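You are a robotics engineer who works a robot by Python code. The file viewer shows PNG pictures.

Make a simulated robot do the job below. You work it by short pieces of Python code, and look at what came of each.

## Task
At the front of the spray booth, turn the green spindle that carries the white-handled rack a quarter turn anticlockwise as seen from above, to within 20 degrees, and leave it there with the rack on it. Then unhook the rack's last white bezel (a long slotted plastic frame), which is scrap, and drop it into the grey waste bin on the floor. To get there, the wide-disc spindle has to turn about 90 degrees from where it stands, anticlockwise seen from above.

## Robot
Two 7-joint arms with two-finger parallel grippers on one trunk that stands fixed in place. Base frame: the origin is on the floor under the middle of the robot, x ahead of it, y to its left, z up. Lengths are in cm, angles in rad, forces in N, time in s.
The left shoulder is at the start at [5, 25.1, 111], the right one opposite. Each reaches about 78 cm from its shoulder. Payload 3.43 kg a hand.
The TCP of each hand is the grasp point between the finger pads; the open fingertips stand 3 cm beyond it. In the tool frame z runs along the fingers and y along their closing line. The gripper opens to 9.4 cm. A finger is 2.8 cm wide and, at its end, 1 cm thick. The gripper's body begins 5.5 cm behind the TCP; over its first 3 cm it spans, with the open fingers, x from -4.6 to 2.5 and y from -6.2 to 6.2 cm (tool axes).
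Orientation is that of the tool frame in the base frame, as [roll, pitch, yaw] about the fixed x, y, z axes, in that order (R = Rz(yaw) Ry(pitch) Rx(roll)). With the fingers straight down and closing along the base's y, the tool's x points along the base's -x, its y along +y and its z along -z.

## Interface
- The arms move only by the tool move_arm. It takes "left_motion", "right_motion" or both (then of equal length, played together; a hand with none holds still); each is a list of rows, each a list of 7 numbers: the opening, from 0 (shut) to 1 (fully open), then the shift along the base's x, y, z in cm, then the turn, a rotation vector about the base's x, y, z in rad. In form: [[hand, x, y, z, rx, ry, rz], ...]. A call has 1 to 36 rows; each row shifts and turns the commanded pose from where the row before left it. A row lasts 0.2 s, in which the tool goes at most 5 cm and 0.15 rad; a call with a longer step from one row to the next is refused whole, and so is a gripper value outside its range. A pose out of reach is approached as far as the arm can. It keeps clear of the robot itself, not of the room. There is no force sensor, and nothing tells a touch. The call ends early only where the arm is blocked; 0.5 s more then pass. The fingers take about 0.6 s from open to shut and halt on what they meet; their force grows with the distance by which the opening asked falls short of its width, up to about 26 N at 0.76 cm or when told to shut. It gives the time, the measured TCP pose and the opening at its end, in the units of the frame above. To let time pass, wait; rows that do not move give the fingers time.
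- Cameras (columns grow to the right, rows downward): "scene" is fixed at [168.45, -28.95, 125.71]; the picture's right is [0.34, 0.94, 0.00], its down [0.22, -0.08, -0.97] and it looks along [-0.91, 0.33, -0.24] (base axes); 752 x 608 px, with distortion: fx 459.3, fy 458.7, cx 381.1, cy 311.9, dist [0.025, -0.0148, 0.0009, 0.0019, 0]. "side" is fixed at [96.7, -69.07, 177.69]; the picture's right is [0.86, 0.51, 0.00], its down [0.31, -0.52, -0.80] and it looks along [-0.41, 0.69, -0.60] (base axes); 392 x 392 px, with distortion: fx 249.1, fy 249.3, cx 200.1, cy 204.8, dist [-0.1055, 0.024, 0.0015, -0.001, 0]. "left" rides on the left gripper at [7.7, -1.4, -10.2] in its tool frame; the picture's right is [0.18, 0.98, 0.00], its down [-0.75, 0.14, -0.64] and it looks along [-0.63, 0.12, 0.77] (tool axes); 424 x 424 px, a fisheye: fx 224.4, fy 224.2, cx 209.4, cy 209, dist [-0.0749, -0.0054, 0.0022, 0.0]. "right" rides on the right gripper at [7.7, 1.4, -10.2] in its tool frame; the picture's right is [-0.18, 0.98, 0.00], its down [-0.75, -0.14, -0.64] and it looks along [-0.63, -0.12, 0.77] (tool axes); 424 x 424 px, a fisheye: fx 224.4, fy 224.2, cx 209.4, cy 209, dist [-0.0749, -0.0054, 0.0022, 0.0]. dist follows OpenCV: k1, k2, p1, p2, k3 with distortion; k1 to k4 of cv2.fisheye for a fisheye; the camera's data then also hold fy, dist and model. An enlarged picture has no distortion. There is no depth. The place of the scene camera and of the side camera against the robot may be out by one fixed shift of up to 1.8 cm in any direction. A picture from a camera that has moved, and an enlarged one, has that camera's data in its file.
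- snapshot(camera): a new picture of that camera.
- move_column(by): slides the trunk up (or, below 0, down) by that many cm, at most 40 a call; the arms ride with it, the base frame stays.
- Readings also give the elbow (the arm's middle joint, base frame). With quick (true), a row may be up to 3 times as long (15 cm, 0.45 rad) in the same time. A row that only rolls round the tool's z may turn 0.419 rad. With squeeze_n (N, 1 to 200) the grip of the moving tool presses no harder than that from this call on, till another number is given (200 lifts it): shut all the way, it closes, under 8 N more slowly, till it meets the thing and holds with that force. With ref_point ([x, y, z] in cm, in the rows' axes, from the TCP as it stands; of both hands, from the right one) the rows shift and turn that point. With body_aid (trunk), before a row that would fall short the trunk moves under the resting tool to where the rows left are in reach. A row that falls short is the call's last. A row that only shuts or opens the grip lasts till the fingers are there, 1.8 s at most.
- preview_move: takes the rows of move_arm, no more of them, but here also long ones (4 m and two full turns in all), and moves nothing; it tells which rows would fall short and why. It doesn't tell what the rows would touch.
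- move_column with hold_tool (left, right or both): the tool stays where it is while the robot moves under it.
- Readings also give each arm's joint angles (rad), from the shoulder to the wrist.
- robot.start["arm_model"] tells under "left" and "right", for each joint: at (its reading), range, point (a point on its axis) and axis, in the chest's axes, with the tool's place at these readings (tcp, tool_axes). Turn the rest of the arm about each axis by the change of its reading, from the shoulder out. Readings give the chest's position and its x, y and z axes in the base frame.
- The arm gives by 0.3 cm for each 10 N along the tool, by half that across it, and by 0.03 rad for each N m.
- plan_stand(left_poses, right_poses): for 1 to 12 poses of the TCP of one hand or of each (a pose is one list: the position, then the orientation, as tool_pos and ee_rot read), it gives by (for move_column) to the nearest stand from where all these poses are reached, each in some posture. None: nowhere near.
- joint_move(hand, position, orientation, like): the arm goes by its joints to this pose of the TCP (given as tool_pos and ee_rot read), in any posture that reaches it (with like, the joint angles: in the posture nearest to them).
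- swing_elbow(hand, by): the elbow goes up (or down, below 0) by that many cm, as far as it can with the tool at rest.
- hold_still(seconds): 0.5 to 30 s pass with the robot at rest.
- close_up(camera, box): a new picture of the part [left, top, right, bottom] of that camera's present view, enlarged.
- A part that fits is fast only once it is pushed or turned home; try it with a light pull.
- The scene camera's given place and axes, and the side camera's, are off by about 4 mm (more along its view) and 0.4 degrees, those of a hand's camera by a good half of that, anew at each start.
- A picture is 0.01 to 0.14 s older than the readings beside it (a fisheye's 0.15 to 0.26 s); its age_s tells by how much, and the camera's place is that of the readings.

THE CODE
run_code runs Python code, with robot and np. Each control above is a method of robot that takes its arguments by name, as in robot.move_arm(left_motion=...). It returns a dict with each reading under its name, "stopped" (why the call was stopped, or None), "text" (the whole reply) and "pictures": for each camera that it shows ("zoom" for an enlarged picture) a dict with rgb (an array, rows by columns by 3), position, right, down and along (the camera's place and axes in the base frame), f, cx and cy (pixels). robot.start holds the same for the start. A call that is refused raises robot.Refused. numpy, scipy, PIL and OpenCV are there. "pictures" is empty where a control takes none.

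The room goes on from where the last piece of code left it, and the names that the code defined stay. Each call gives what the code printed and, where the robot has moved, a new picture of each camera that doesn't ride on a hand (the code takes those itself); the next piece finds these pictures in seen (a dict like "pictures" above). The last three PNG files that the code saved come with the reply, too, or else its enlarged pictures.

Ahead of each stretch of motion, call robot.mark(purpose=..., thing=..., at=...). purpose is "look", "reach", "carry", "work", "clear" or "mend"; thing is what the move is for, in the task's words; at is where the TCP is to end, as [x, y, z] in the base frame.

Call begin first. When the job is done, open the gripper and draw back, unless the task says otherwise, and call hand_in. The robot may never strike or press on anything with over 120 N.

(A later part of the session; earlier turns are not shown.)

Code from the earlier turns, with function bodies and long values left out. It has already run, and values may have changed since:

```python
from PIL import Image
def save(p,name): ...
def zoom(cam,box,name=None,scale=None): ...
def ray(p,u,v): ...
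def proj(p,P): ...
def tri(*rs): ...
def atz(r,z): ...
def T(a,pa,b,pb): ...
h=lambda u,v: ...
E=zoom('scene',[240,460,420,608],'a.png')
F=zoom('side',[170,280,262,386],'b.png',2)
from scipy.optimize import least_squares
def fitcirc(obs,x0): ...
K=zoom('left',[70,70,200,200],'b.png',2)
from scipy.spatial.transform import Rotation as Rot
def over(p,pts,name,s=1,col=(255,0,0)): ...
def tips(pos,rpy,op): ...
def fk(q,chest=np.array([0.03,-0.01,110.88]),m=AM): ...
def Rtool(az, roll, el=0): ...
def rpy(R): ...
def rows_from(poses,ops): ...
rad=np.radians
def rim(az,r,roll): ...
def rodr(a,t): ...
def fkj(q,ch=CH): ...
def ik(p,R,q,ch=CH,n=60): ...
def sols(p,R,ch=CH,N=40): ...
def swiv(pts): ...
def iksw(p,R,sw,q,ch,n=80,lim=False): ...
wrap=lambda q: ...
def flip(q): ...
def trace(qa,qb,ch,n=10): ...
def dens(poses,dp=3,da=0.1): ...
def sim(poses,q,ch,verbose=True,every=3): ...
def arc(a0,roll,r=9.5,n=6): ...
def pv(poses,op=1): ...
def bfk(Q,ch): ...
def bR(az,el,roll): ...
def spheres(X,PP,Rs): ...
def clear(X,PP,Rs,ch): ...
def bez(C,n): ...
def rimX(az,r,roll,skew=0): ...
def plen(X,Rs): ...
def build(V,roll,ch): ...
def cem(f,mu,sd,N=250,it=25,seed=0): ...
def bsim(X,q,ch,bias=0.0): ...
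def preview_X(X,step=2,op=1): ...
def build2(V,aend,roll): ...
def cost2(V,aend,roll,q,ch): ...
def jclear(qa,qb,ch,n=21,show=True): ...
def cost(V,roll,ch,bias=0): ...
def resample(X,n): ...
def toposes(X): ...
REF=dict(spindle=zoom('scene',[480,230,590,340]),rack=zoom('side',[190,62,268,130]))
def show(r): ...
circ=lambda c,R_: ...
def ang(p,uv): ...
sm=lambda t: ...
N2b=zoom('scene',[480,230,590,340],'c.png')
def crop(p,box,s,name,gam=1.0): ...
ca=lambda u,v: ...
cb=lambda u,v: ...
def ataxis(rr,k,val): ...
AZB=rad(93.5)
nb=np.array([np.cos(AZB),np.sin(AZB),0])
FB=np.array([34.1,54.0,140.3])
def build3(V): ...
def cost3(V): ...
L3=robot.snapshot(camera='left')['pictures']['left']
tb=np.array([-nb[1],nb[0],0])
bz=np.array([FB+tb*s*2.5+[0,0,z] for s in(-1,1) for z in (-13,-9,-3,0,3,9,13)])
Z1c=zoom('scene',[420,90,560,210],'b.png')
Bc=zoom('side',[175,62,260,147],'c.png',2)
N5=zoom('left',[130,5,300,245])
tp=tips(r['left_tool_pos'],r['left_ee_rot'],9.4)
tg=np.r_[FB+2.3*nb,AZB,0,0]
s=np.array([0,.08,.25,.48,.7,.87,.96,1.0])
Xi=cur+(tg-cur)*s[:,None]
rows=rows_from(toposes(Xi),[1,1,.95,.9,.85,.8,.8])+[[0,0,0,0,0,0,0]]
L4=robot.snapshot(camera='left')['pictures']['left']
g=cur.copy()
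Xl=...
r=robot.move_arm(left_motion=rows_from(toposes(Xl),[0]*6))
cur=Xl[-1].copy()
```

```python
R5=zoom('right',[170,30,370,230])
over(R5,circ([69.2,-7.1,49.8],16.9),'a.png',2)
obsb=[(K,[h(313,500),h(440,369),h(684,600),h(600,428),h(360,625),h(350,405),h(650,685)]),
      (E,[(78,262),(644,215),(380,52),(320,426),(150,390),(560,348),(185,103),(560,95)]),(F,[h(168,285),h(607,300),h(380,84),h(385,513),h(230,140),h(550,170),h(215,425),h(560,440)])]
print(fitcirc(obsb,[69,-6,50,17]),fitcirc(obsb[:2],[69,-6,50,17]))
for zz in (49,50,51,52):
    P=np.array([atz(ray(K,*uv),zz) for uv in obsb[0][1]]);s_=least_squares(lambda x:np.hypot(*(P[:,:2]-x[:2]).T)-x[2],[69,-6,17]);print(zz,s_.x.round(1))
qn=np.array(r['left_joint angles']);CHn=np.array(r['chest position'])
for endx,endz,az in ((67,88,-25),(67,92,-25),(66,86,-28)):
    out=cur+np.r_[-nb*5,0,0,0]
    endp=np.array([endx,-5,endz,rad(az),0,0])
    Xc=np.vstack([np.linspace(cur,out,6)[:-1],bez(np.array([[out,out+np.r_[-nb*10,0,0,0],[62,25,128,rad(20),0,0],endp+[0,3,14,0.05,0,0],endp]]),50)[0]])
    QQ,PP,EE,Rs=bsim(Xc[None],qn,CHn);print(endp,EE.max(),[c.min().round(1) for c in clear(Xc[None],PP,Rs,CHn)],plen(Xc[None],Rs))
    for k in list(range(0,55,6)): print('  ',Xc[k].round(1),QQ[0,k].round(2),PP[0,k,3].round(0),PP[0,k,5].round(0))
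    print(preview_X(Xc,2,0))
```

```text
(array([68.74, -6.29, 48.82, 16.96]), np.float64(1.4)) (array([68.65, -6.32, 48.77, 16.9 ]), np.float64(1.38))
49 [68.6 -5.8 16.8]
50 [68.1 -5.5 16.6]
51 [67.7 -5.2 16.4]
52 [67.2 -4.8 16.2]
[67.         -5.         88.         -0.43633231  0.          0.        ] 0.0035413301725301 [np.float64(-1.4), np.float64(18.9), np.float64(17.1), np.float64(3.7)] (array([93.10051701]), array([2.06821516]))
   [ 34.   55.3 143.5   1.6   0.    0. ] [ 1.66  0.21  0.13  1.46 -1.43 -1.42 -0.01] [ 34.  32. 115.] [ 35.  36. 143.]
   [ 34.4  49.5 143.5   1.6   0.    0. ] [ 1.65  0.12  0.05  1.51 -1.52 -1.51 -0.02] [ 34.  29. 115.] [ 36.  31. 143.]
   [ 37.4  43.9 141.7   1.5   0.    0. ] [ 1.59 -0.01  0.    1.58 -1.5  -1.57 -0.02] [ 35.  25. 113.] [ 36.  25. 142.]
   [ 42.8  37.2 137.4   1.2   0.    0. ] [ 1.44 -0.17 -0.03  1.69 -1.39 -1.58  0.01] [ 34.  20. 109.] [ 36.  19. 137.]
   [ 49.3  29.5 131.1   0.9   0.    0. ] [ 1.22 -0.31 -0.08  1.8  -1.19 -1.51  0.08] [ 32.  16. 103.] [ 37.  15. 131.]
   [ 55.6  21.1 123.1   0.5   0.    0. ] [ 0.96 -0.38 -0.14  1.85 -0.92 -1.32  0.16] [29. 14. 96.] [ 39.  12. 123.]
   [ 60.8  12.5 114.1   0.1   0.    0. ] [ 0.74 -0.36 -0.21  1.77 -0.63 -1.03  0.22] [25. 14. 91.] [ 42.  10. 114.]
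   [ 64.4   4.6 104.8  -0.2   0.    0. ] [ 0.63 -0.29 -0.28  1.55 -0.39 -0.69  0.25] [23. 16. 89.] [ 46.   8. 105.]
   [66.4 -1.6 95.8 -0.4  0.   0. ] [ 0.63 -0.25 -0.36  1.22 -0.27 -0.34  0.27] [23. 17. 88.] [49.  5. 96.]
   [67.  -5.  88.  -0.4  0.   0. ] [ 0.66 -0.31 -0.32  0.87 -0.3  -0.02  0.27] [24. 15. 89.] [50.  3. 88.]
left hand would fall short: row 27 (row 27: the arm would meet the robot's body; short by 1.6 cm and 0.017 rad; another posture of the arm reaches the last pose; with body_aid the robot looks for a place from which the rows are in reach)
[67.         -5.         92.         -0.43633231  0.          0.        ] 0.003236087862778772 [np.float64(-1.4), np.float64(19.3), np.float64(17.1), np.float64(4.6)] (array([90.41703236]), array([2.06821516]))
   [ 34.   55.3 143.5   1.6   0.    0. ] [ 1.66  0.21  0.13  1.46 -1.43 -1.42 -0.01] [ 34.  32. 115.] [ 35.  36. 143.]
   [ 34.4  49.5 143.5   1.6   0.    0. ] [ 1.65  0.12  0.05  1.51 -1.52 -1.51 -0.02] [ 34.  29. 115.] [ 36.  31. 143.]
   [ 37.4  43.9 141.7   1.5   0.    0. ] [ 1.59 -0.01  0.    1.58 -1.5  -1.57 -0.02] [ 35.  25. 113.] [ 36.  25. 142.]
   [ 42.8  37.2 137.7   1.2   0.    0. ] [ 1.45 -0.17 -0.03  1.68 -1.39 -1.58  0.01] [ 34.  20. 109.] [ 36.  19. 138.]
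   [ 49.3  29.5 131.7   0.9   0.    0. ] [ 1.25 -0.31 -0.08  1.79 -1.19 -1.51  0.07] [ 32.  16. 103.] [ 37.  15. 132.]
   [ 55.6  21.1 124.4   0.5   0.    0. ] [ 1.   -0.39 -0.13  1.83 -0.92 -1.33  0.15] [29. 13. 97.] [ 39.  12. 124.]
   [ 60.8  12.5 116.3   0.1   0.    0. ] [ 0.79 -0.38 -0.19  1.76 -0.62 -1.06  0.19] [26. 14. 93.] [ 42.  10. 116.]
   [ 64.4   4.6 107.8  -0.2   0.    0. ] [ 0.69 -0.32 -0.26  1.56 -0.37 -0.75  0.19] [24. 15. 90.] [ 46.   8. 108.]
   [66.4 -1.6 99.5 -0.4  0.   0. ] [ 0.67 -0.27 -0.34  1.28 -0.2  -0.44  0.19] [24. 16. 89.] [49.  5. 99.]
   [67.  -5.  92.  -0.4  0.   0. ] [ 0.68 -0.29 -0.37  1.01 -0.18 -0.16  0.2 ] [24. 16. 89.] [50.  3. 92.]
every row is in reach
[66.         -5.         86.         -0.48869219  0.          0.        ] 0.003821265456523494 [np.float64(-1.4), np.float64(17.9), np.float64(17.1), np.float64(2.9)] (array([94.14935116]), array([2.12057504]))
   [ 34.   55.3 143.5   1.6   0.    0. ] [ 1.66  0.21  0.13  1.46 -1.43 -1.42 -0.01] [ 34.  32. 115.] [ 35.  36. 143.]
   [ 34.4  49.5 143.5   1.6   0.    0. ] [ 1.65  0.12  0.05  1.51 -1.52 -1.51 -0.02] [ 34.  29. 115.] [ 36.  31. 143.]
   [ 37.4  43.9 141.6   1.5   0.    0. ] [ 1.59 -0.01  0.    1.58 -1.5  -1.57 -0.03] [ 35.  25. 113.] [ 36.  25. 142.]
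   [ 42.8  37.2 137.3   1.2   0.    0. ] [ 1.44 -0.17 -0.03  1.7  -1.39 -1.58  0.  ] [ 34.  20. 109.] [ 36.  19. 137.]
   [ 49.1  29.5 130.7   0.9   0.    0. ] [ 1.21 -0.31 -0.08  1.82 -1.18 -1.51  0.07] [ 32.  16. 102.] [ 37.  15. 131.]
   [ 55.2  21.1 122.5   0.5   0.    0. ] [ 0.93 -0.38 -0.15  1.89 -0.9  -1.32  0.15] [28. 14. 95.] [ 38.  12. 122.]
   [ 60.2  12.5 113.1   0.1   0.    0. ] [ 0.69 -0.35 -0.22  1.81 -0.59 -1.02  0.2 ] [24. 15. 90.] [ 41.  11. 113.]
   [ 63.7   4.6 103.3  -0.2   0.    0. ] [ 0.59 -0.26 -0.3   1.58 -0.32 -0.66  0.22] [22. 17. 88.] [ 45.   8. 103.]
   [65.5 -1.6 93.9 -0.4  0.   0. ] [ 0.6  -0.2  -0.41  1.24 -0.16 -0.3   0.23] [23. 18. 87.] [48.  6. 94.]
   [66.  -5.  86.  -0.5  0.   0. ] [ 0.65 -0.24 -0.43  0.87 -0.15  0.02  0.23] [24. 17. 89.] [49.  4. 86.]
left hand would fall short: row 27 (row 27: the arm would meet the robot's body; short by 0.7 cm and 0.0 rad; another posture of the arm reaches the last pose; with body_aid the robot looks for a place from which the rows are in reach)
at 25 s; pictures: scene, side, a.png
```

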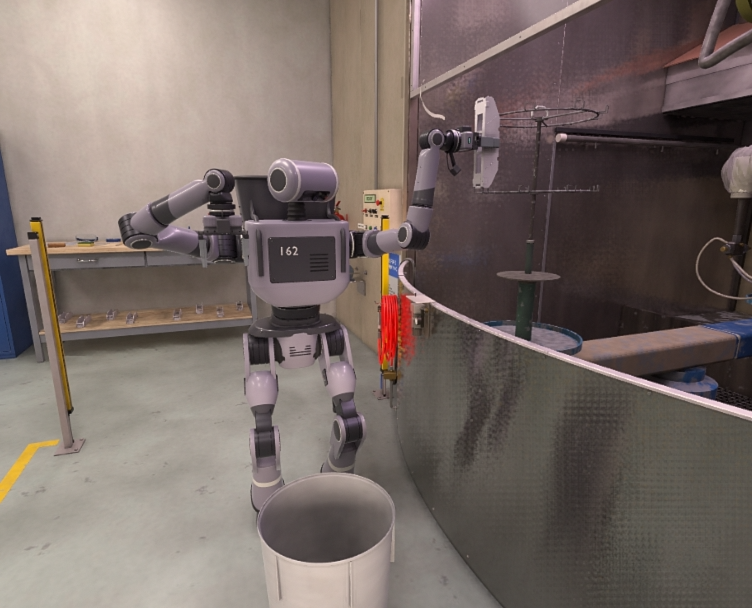

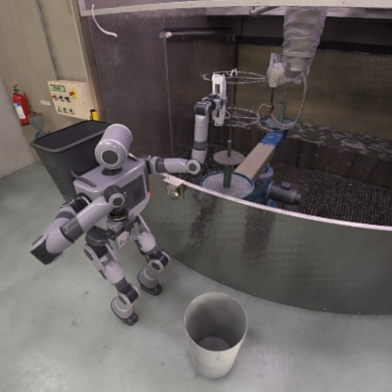

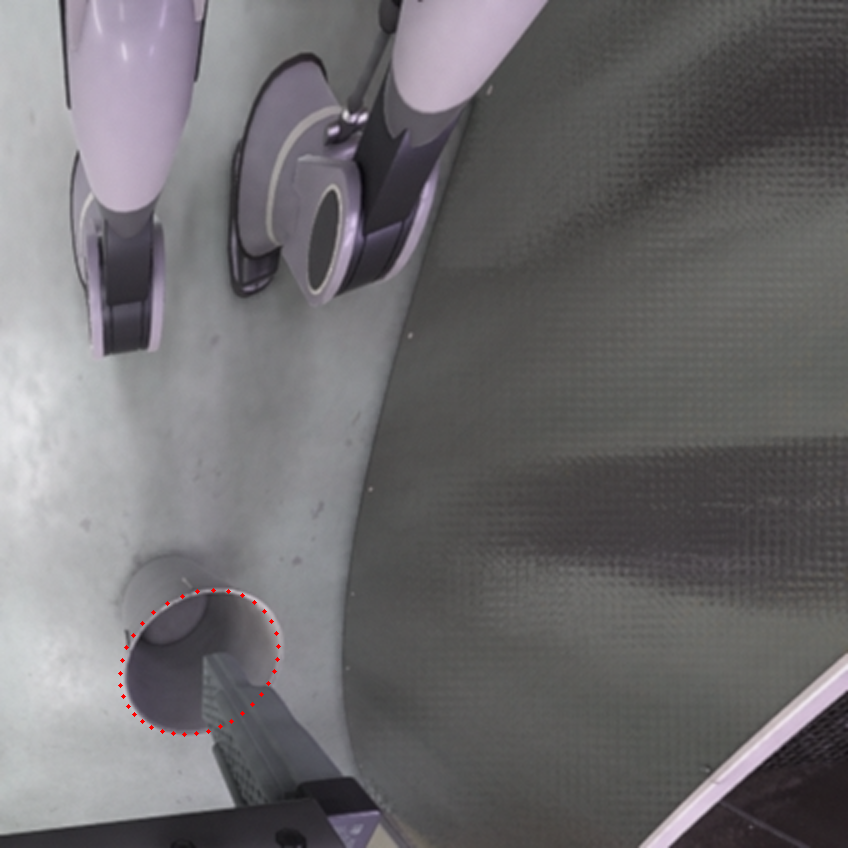

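```python
out=cur+np.r_[-nb*5,0,0,0]
endp=np.array([68,-5,93,rad(-25),0,0])
Xc=np.vstack([np.linspace(cur,out,20)[:-1],bez(np.array([[out,out+np.r_[-nb*9,0,0,0],[66,30,130,rad(22),0,0],endp+[1,4,12,0.08,0,0],endp]]),150)[0]])
def resample2(X,n,up=6,dn=5):
    Rs=Rot.from_matrix(bR(X[:,3],X[:,4],X[:,5]))
    dp=np.linalg.norm(np.diff(X[:,:3],axis=0),axis=1);da=(Rs[1:]*Rs[:-1].inv()).magnitude()
    s=np.r_[0,np.cumsum(np.hypot(dp/5,da/0.15))]
    w=np.minimum(1,np.minimum((np.arange(n)+.8)/up,(n-np.arange(n)-.4)/dn));u=np.r_[0,np.cumsum(w)]/w.sum()*s[-1]
    return np.stack([np.interp(u,s,X[:,j]) for j in range(6)],1)
XD=resample2(Xc,31)
rows=rows_from(toposes(XD),[0]*31);ra=np.array(rows);print(np.linalg.norm(ra[:,1:4],axis=1).round(1),np.linalg.norm(ra[:,4:],axis=1).max())
QQ,PP,EE,Rs=bsim(XD[None],qn,CHn);print(EE.max(),[c.min().round(1) for c in clear(XD[None],PP,Rs,CHn)],QQ[0].min(0).round(2),QQ[0].max(0).round(2));print(XD[:8].round(2))
t=robot.preview_move(left_motion=rows)['text'];print(t)
if t.startswith('every'):
    robot.mark(purpose='carry',thing='white bezel (to the grey waste bin)',at=[68,-5,71])
    r=robot.move_arm(left_motion=rows);show(r);cur=endp.copy()
    Z1f=zoom('scene',[460,80,630,230],'a.png')
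    Bf=zoom('side',[190,62,275,147],'b.png',2)
```

```text
[0.6 1.3 2.1 2.7 2.9 3.2 3.2 3.2 3.2 3.2 3.2 3.2 3.2 3.2 3.2 3.2 3.3 3.3 3.4 3.4 3.5 3.5 3.6 3.6 3.7 3.8 3.6 2.9 2.2 1.4 0.5] 0.09506071269863835
0.010088375910355442 [np.float64(-1.4), np.float64(19.7), np.float64(17.1), np.float64(5.4)] [ 0.72 -0.37 -0.35  0.96 -1.52 -1.56 -0.02] [ 1.66  0.21  0.13  1.76 -0.13 -0.16  0.17]
[[ 34.02  55.3  143.5    1.63   0.     0.  ]
 [ 34.06  54.7  143.5    1.63   0.     0.  ]
 [ 34.14  53.36 143.5    1.63   0.     0.  ]
 [ 34.27  51.28 143.5    1.63   0.     0.  ]
 [ 34.79  48.62 143.33   1.62   0.     0.  ]
 [ 36.35  46.26 142.6    1.56   0.     0.  ]
 [ 38.41  44.01 141.5    1.47   0.     0.  ]
 [ 40.55  41.93 140.24   1.38   0.     0.  ]]
every row is in reach
None
{'time': 32.2, 'left_tool_pos': [68.07, -5.1, 93.01], 'left_ee_rot': [-1.512, 1.568, -1.946], 'left_opening': 5.61, 'left_joint angles': [0.749, -0.232, -0.487, 0.965, -0.419, -0.185, 0.588], 'left_elbow': [25.96, 17.41, 90.59], 'chest position': [-0.06, -0.01, 110.39]}
at 32 s; pictures: scene, side, a.png, b.png
```

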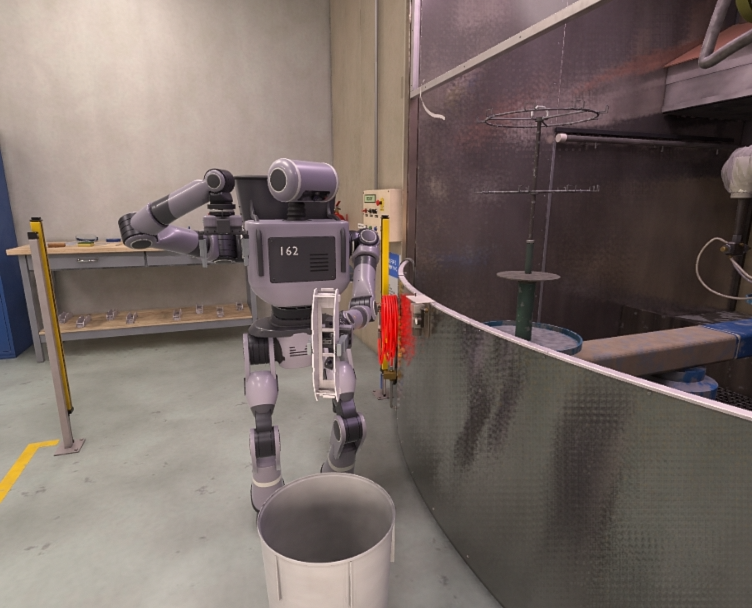

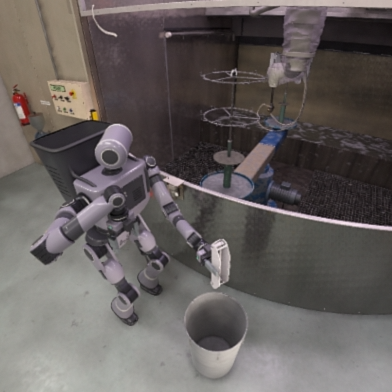

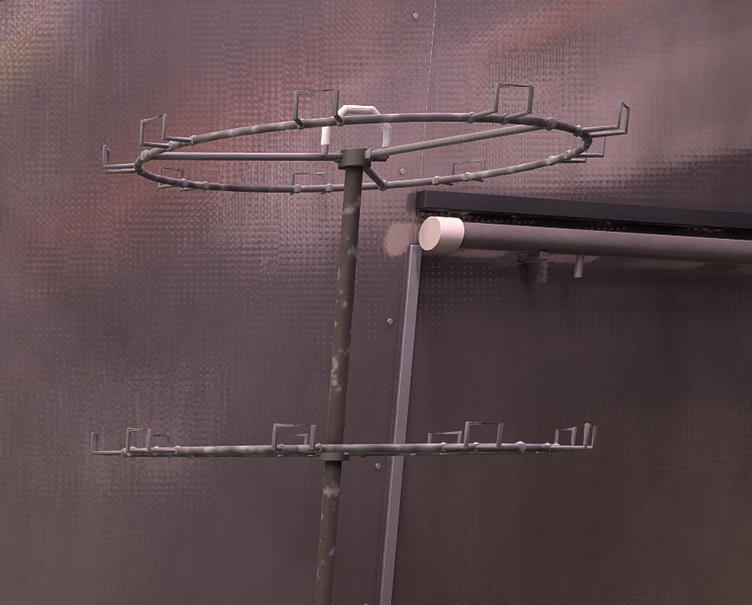

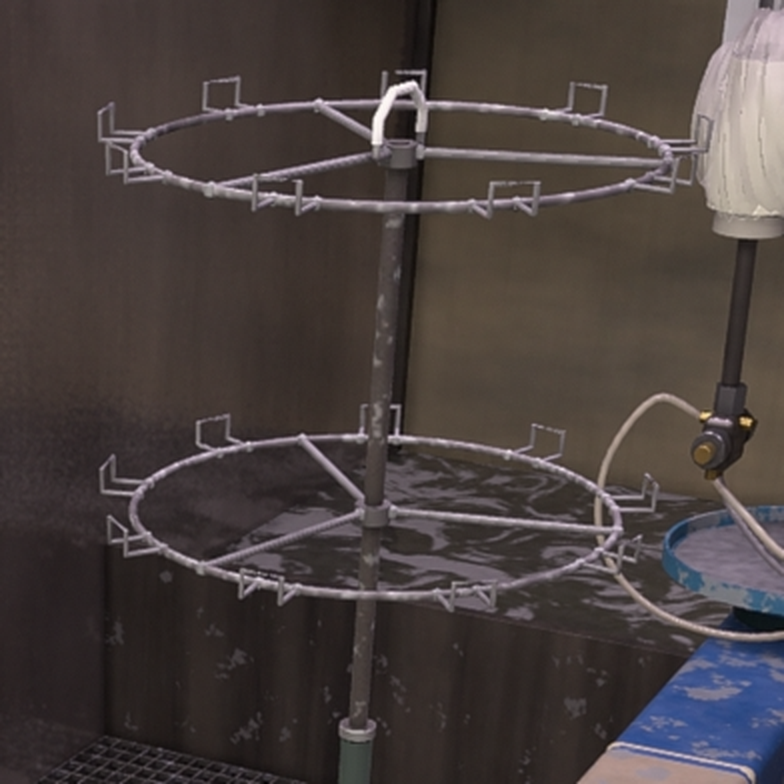

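```python
robot.mark(purpose='carry',thing='white bezel (down to the grey waste bin)',at=[68,-5,69])
r=robot.move_column(by=-24);show(r)
F2=zoom('side',[150,230,290,386],'a.png',2)
E2=zoom('scene',[220,370,440,608],'b.png')
```

```text
None
{'time': 35.7, 'left_tool_pos': [67.97, -5.06, 69.12], 'left_ee_rot': [-1.649, 1.567, -2.081], 'left_opening': 5.61, 'left_joint angles': [0.75, -0.229, -0.494, 0.963, -0.442, -0.185, 0.616], 'left_elbow': [26.12, 17.4, 66.55], 'chest position': [0.03, -0.06, 86.49]}
at 36 s; pictures: scene, side, a.png, b.png
```

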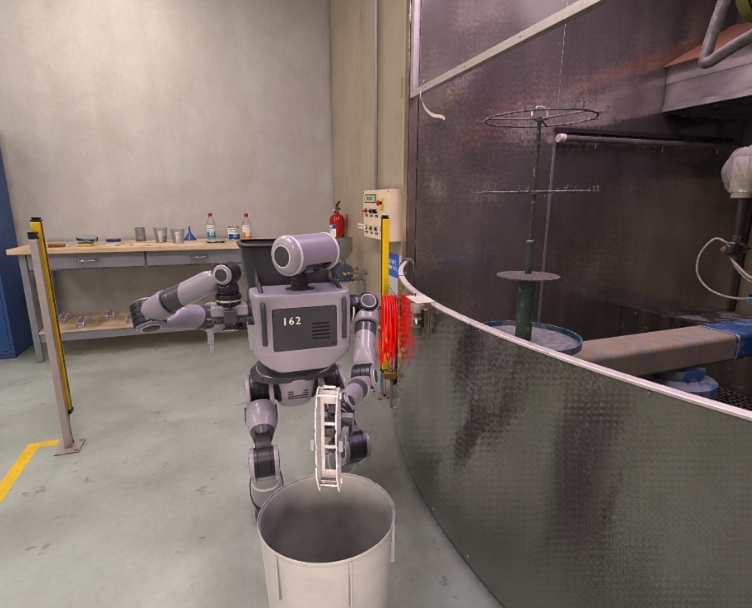

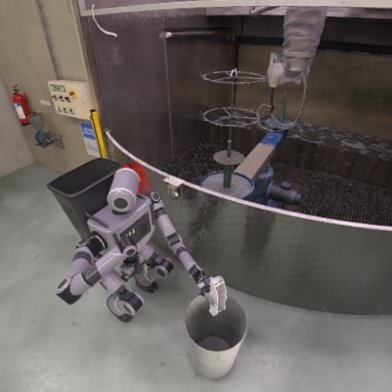

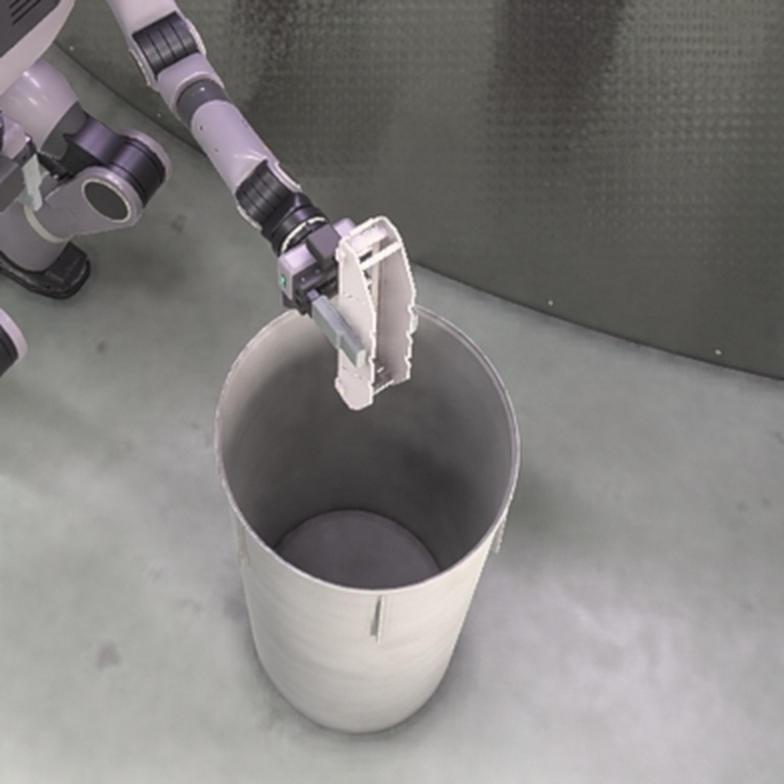

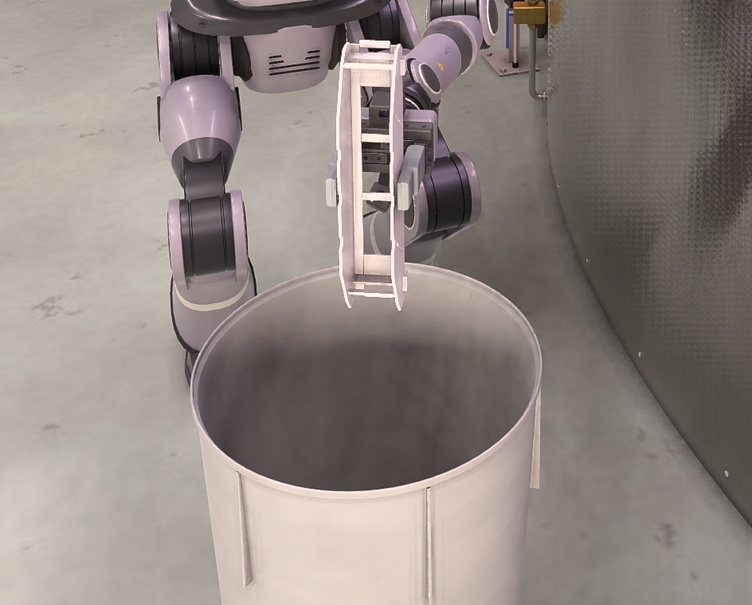

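```python
cur=np.array([68,-5,69,rad(-25),0,0]);back=np.array([59,8,82,rad(-15),0,0])
Xb=cur+(back-cur)*sm(np.linspace(0,1,8))[:,None]
rows=[[1,0,0,0,0,0,0],[1,0,0,0,0,0,0]]+rows_from(toposes(Xb),[1]*7)
t=robot.preview_move(left_motion=rows)['text'];print(t)
if t.startswith('every'):
    robot.mark(purpose='clear',thing='white bezel (drop it into the grey waste bin)',at=back[:3].tolist())
    r=robot.move_arm(left_motion=rows);show(r)
    F3=zoom('side',[170,280,262,386],'a.png',2)
    L5=robot.snapshot(camera='right')['pictures']['right'];save(L5,'b.png')
    Bg=zoom('side',[190,62,268,130],'c.png',2)
```

```text
every row is in reach
None
{'time': 38.4, 'left_tool_pos': [58.92, 7.84, 82.1], 'left_ee_rot': [-1.962, 1.568, -2.224], 'left_opening': 9.39, 'left_joint angles': [0.639, 0.12, -0.531, 1.878, -0.145, -0.888, 0.494], 'left_elbow': [24.13, 27.69, 63.64], 'chest position': [0.02, -0.06, 86.48]}
at 38 s; pictures: scene, side, a.png, b.png, c.png
```

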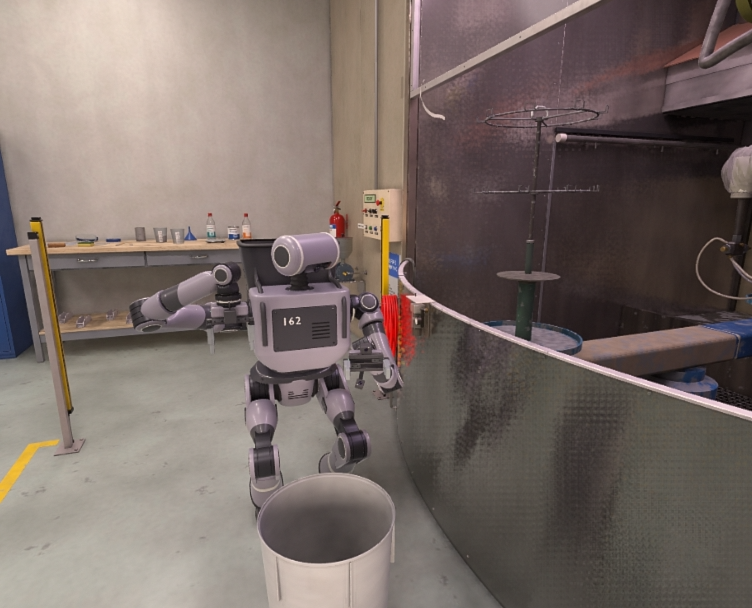

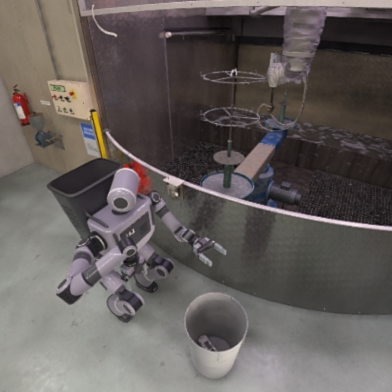

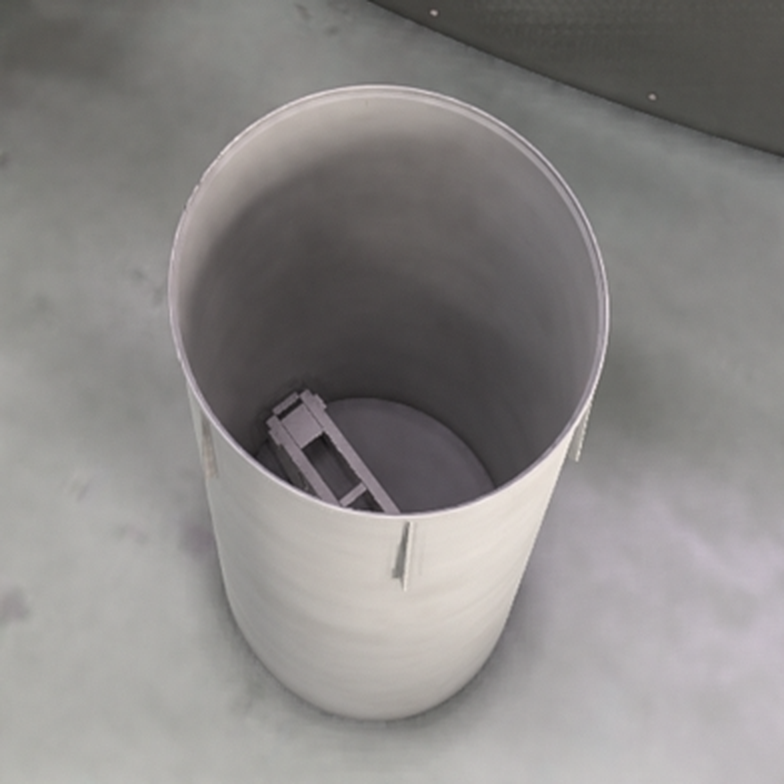

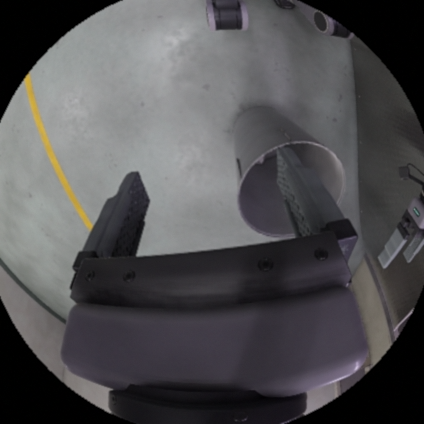

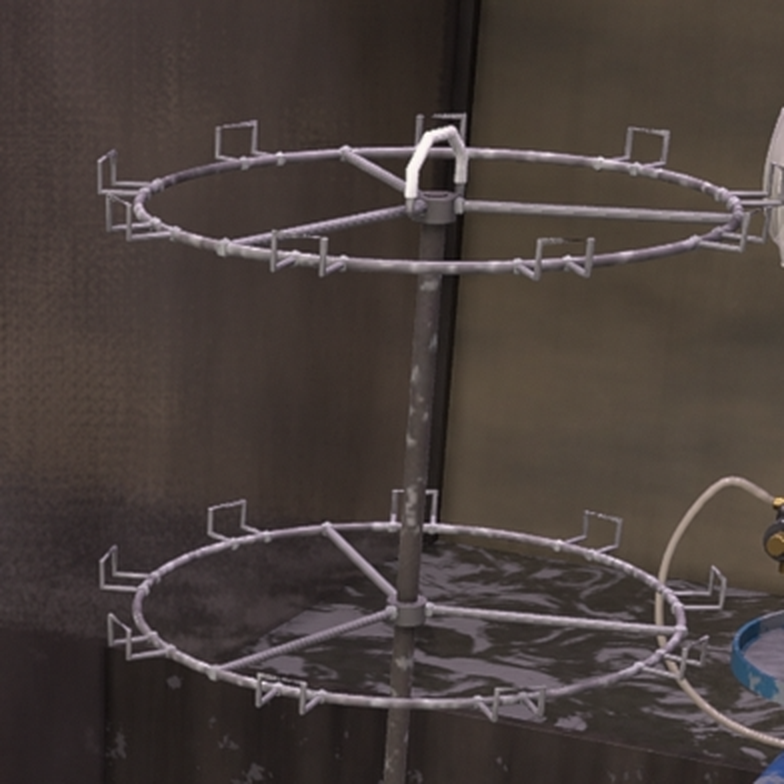

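```python
Zg=zoom('scene',[460,80,630,230])
hub,_=T(Zg,(354,158),Bg,h(434,206))
hk=(atz(ray(Bg,*h(274,231)),153.9)+atz(ray(Bg,*h(325,239)),153.9))/2
hk2,e=T(Zg,(104,147),Bg,h(274,231));hk3,e3=T(Zg,(106,146),Bg,h(325,239))
a_new=np.degrees(np.arctan2(*(hk-hub)[[1,0]]))%360
a_old=np.degrees(np.arctan2(75.95-76.7,11.1-31.5))%360
print('hub',hub,'hook',hk.round(1),'rack turn',round(a_new-a_old,1))
Sg=zoom('scene',[480,230,590,340])
im=np.hstack([REF['spindle']['rgb'][:,220:440],N2b['rgb'][:,220:440],Sg['rgb'][:,220:440]]).astype(np.uint8)
Image.fromarray(((im/255.)**0.7*255).astype(np.uint8)).save('a.png')
```

```text
hub [ 32.2  76.5 152.2] hook [ 33.6  56.6 153.9] rack turn 91.8
at 38 s; pictures: a.png
```

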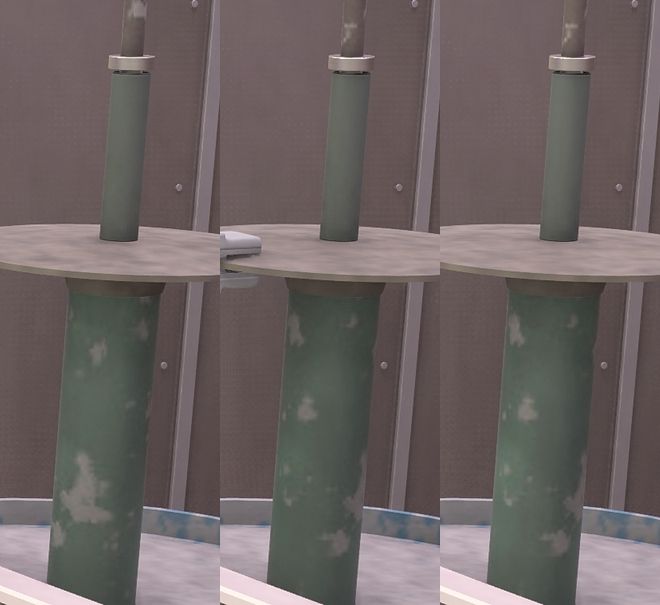

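Request:
hand_in()

```text
Handed in.
```

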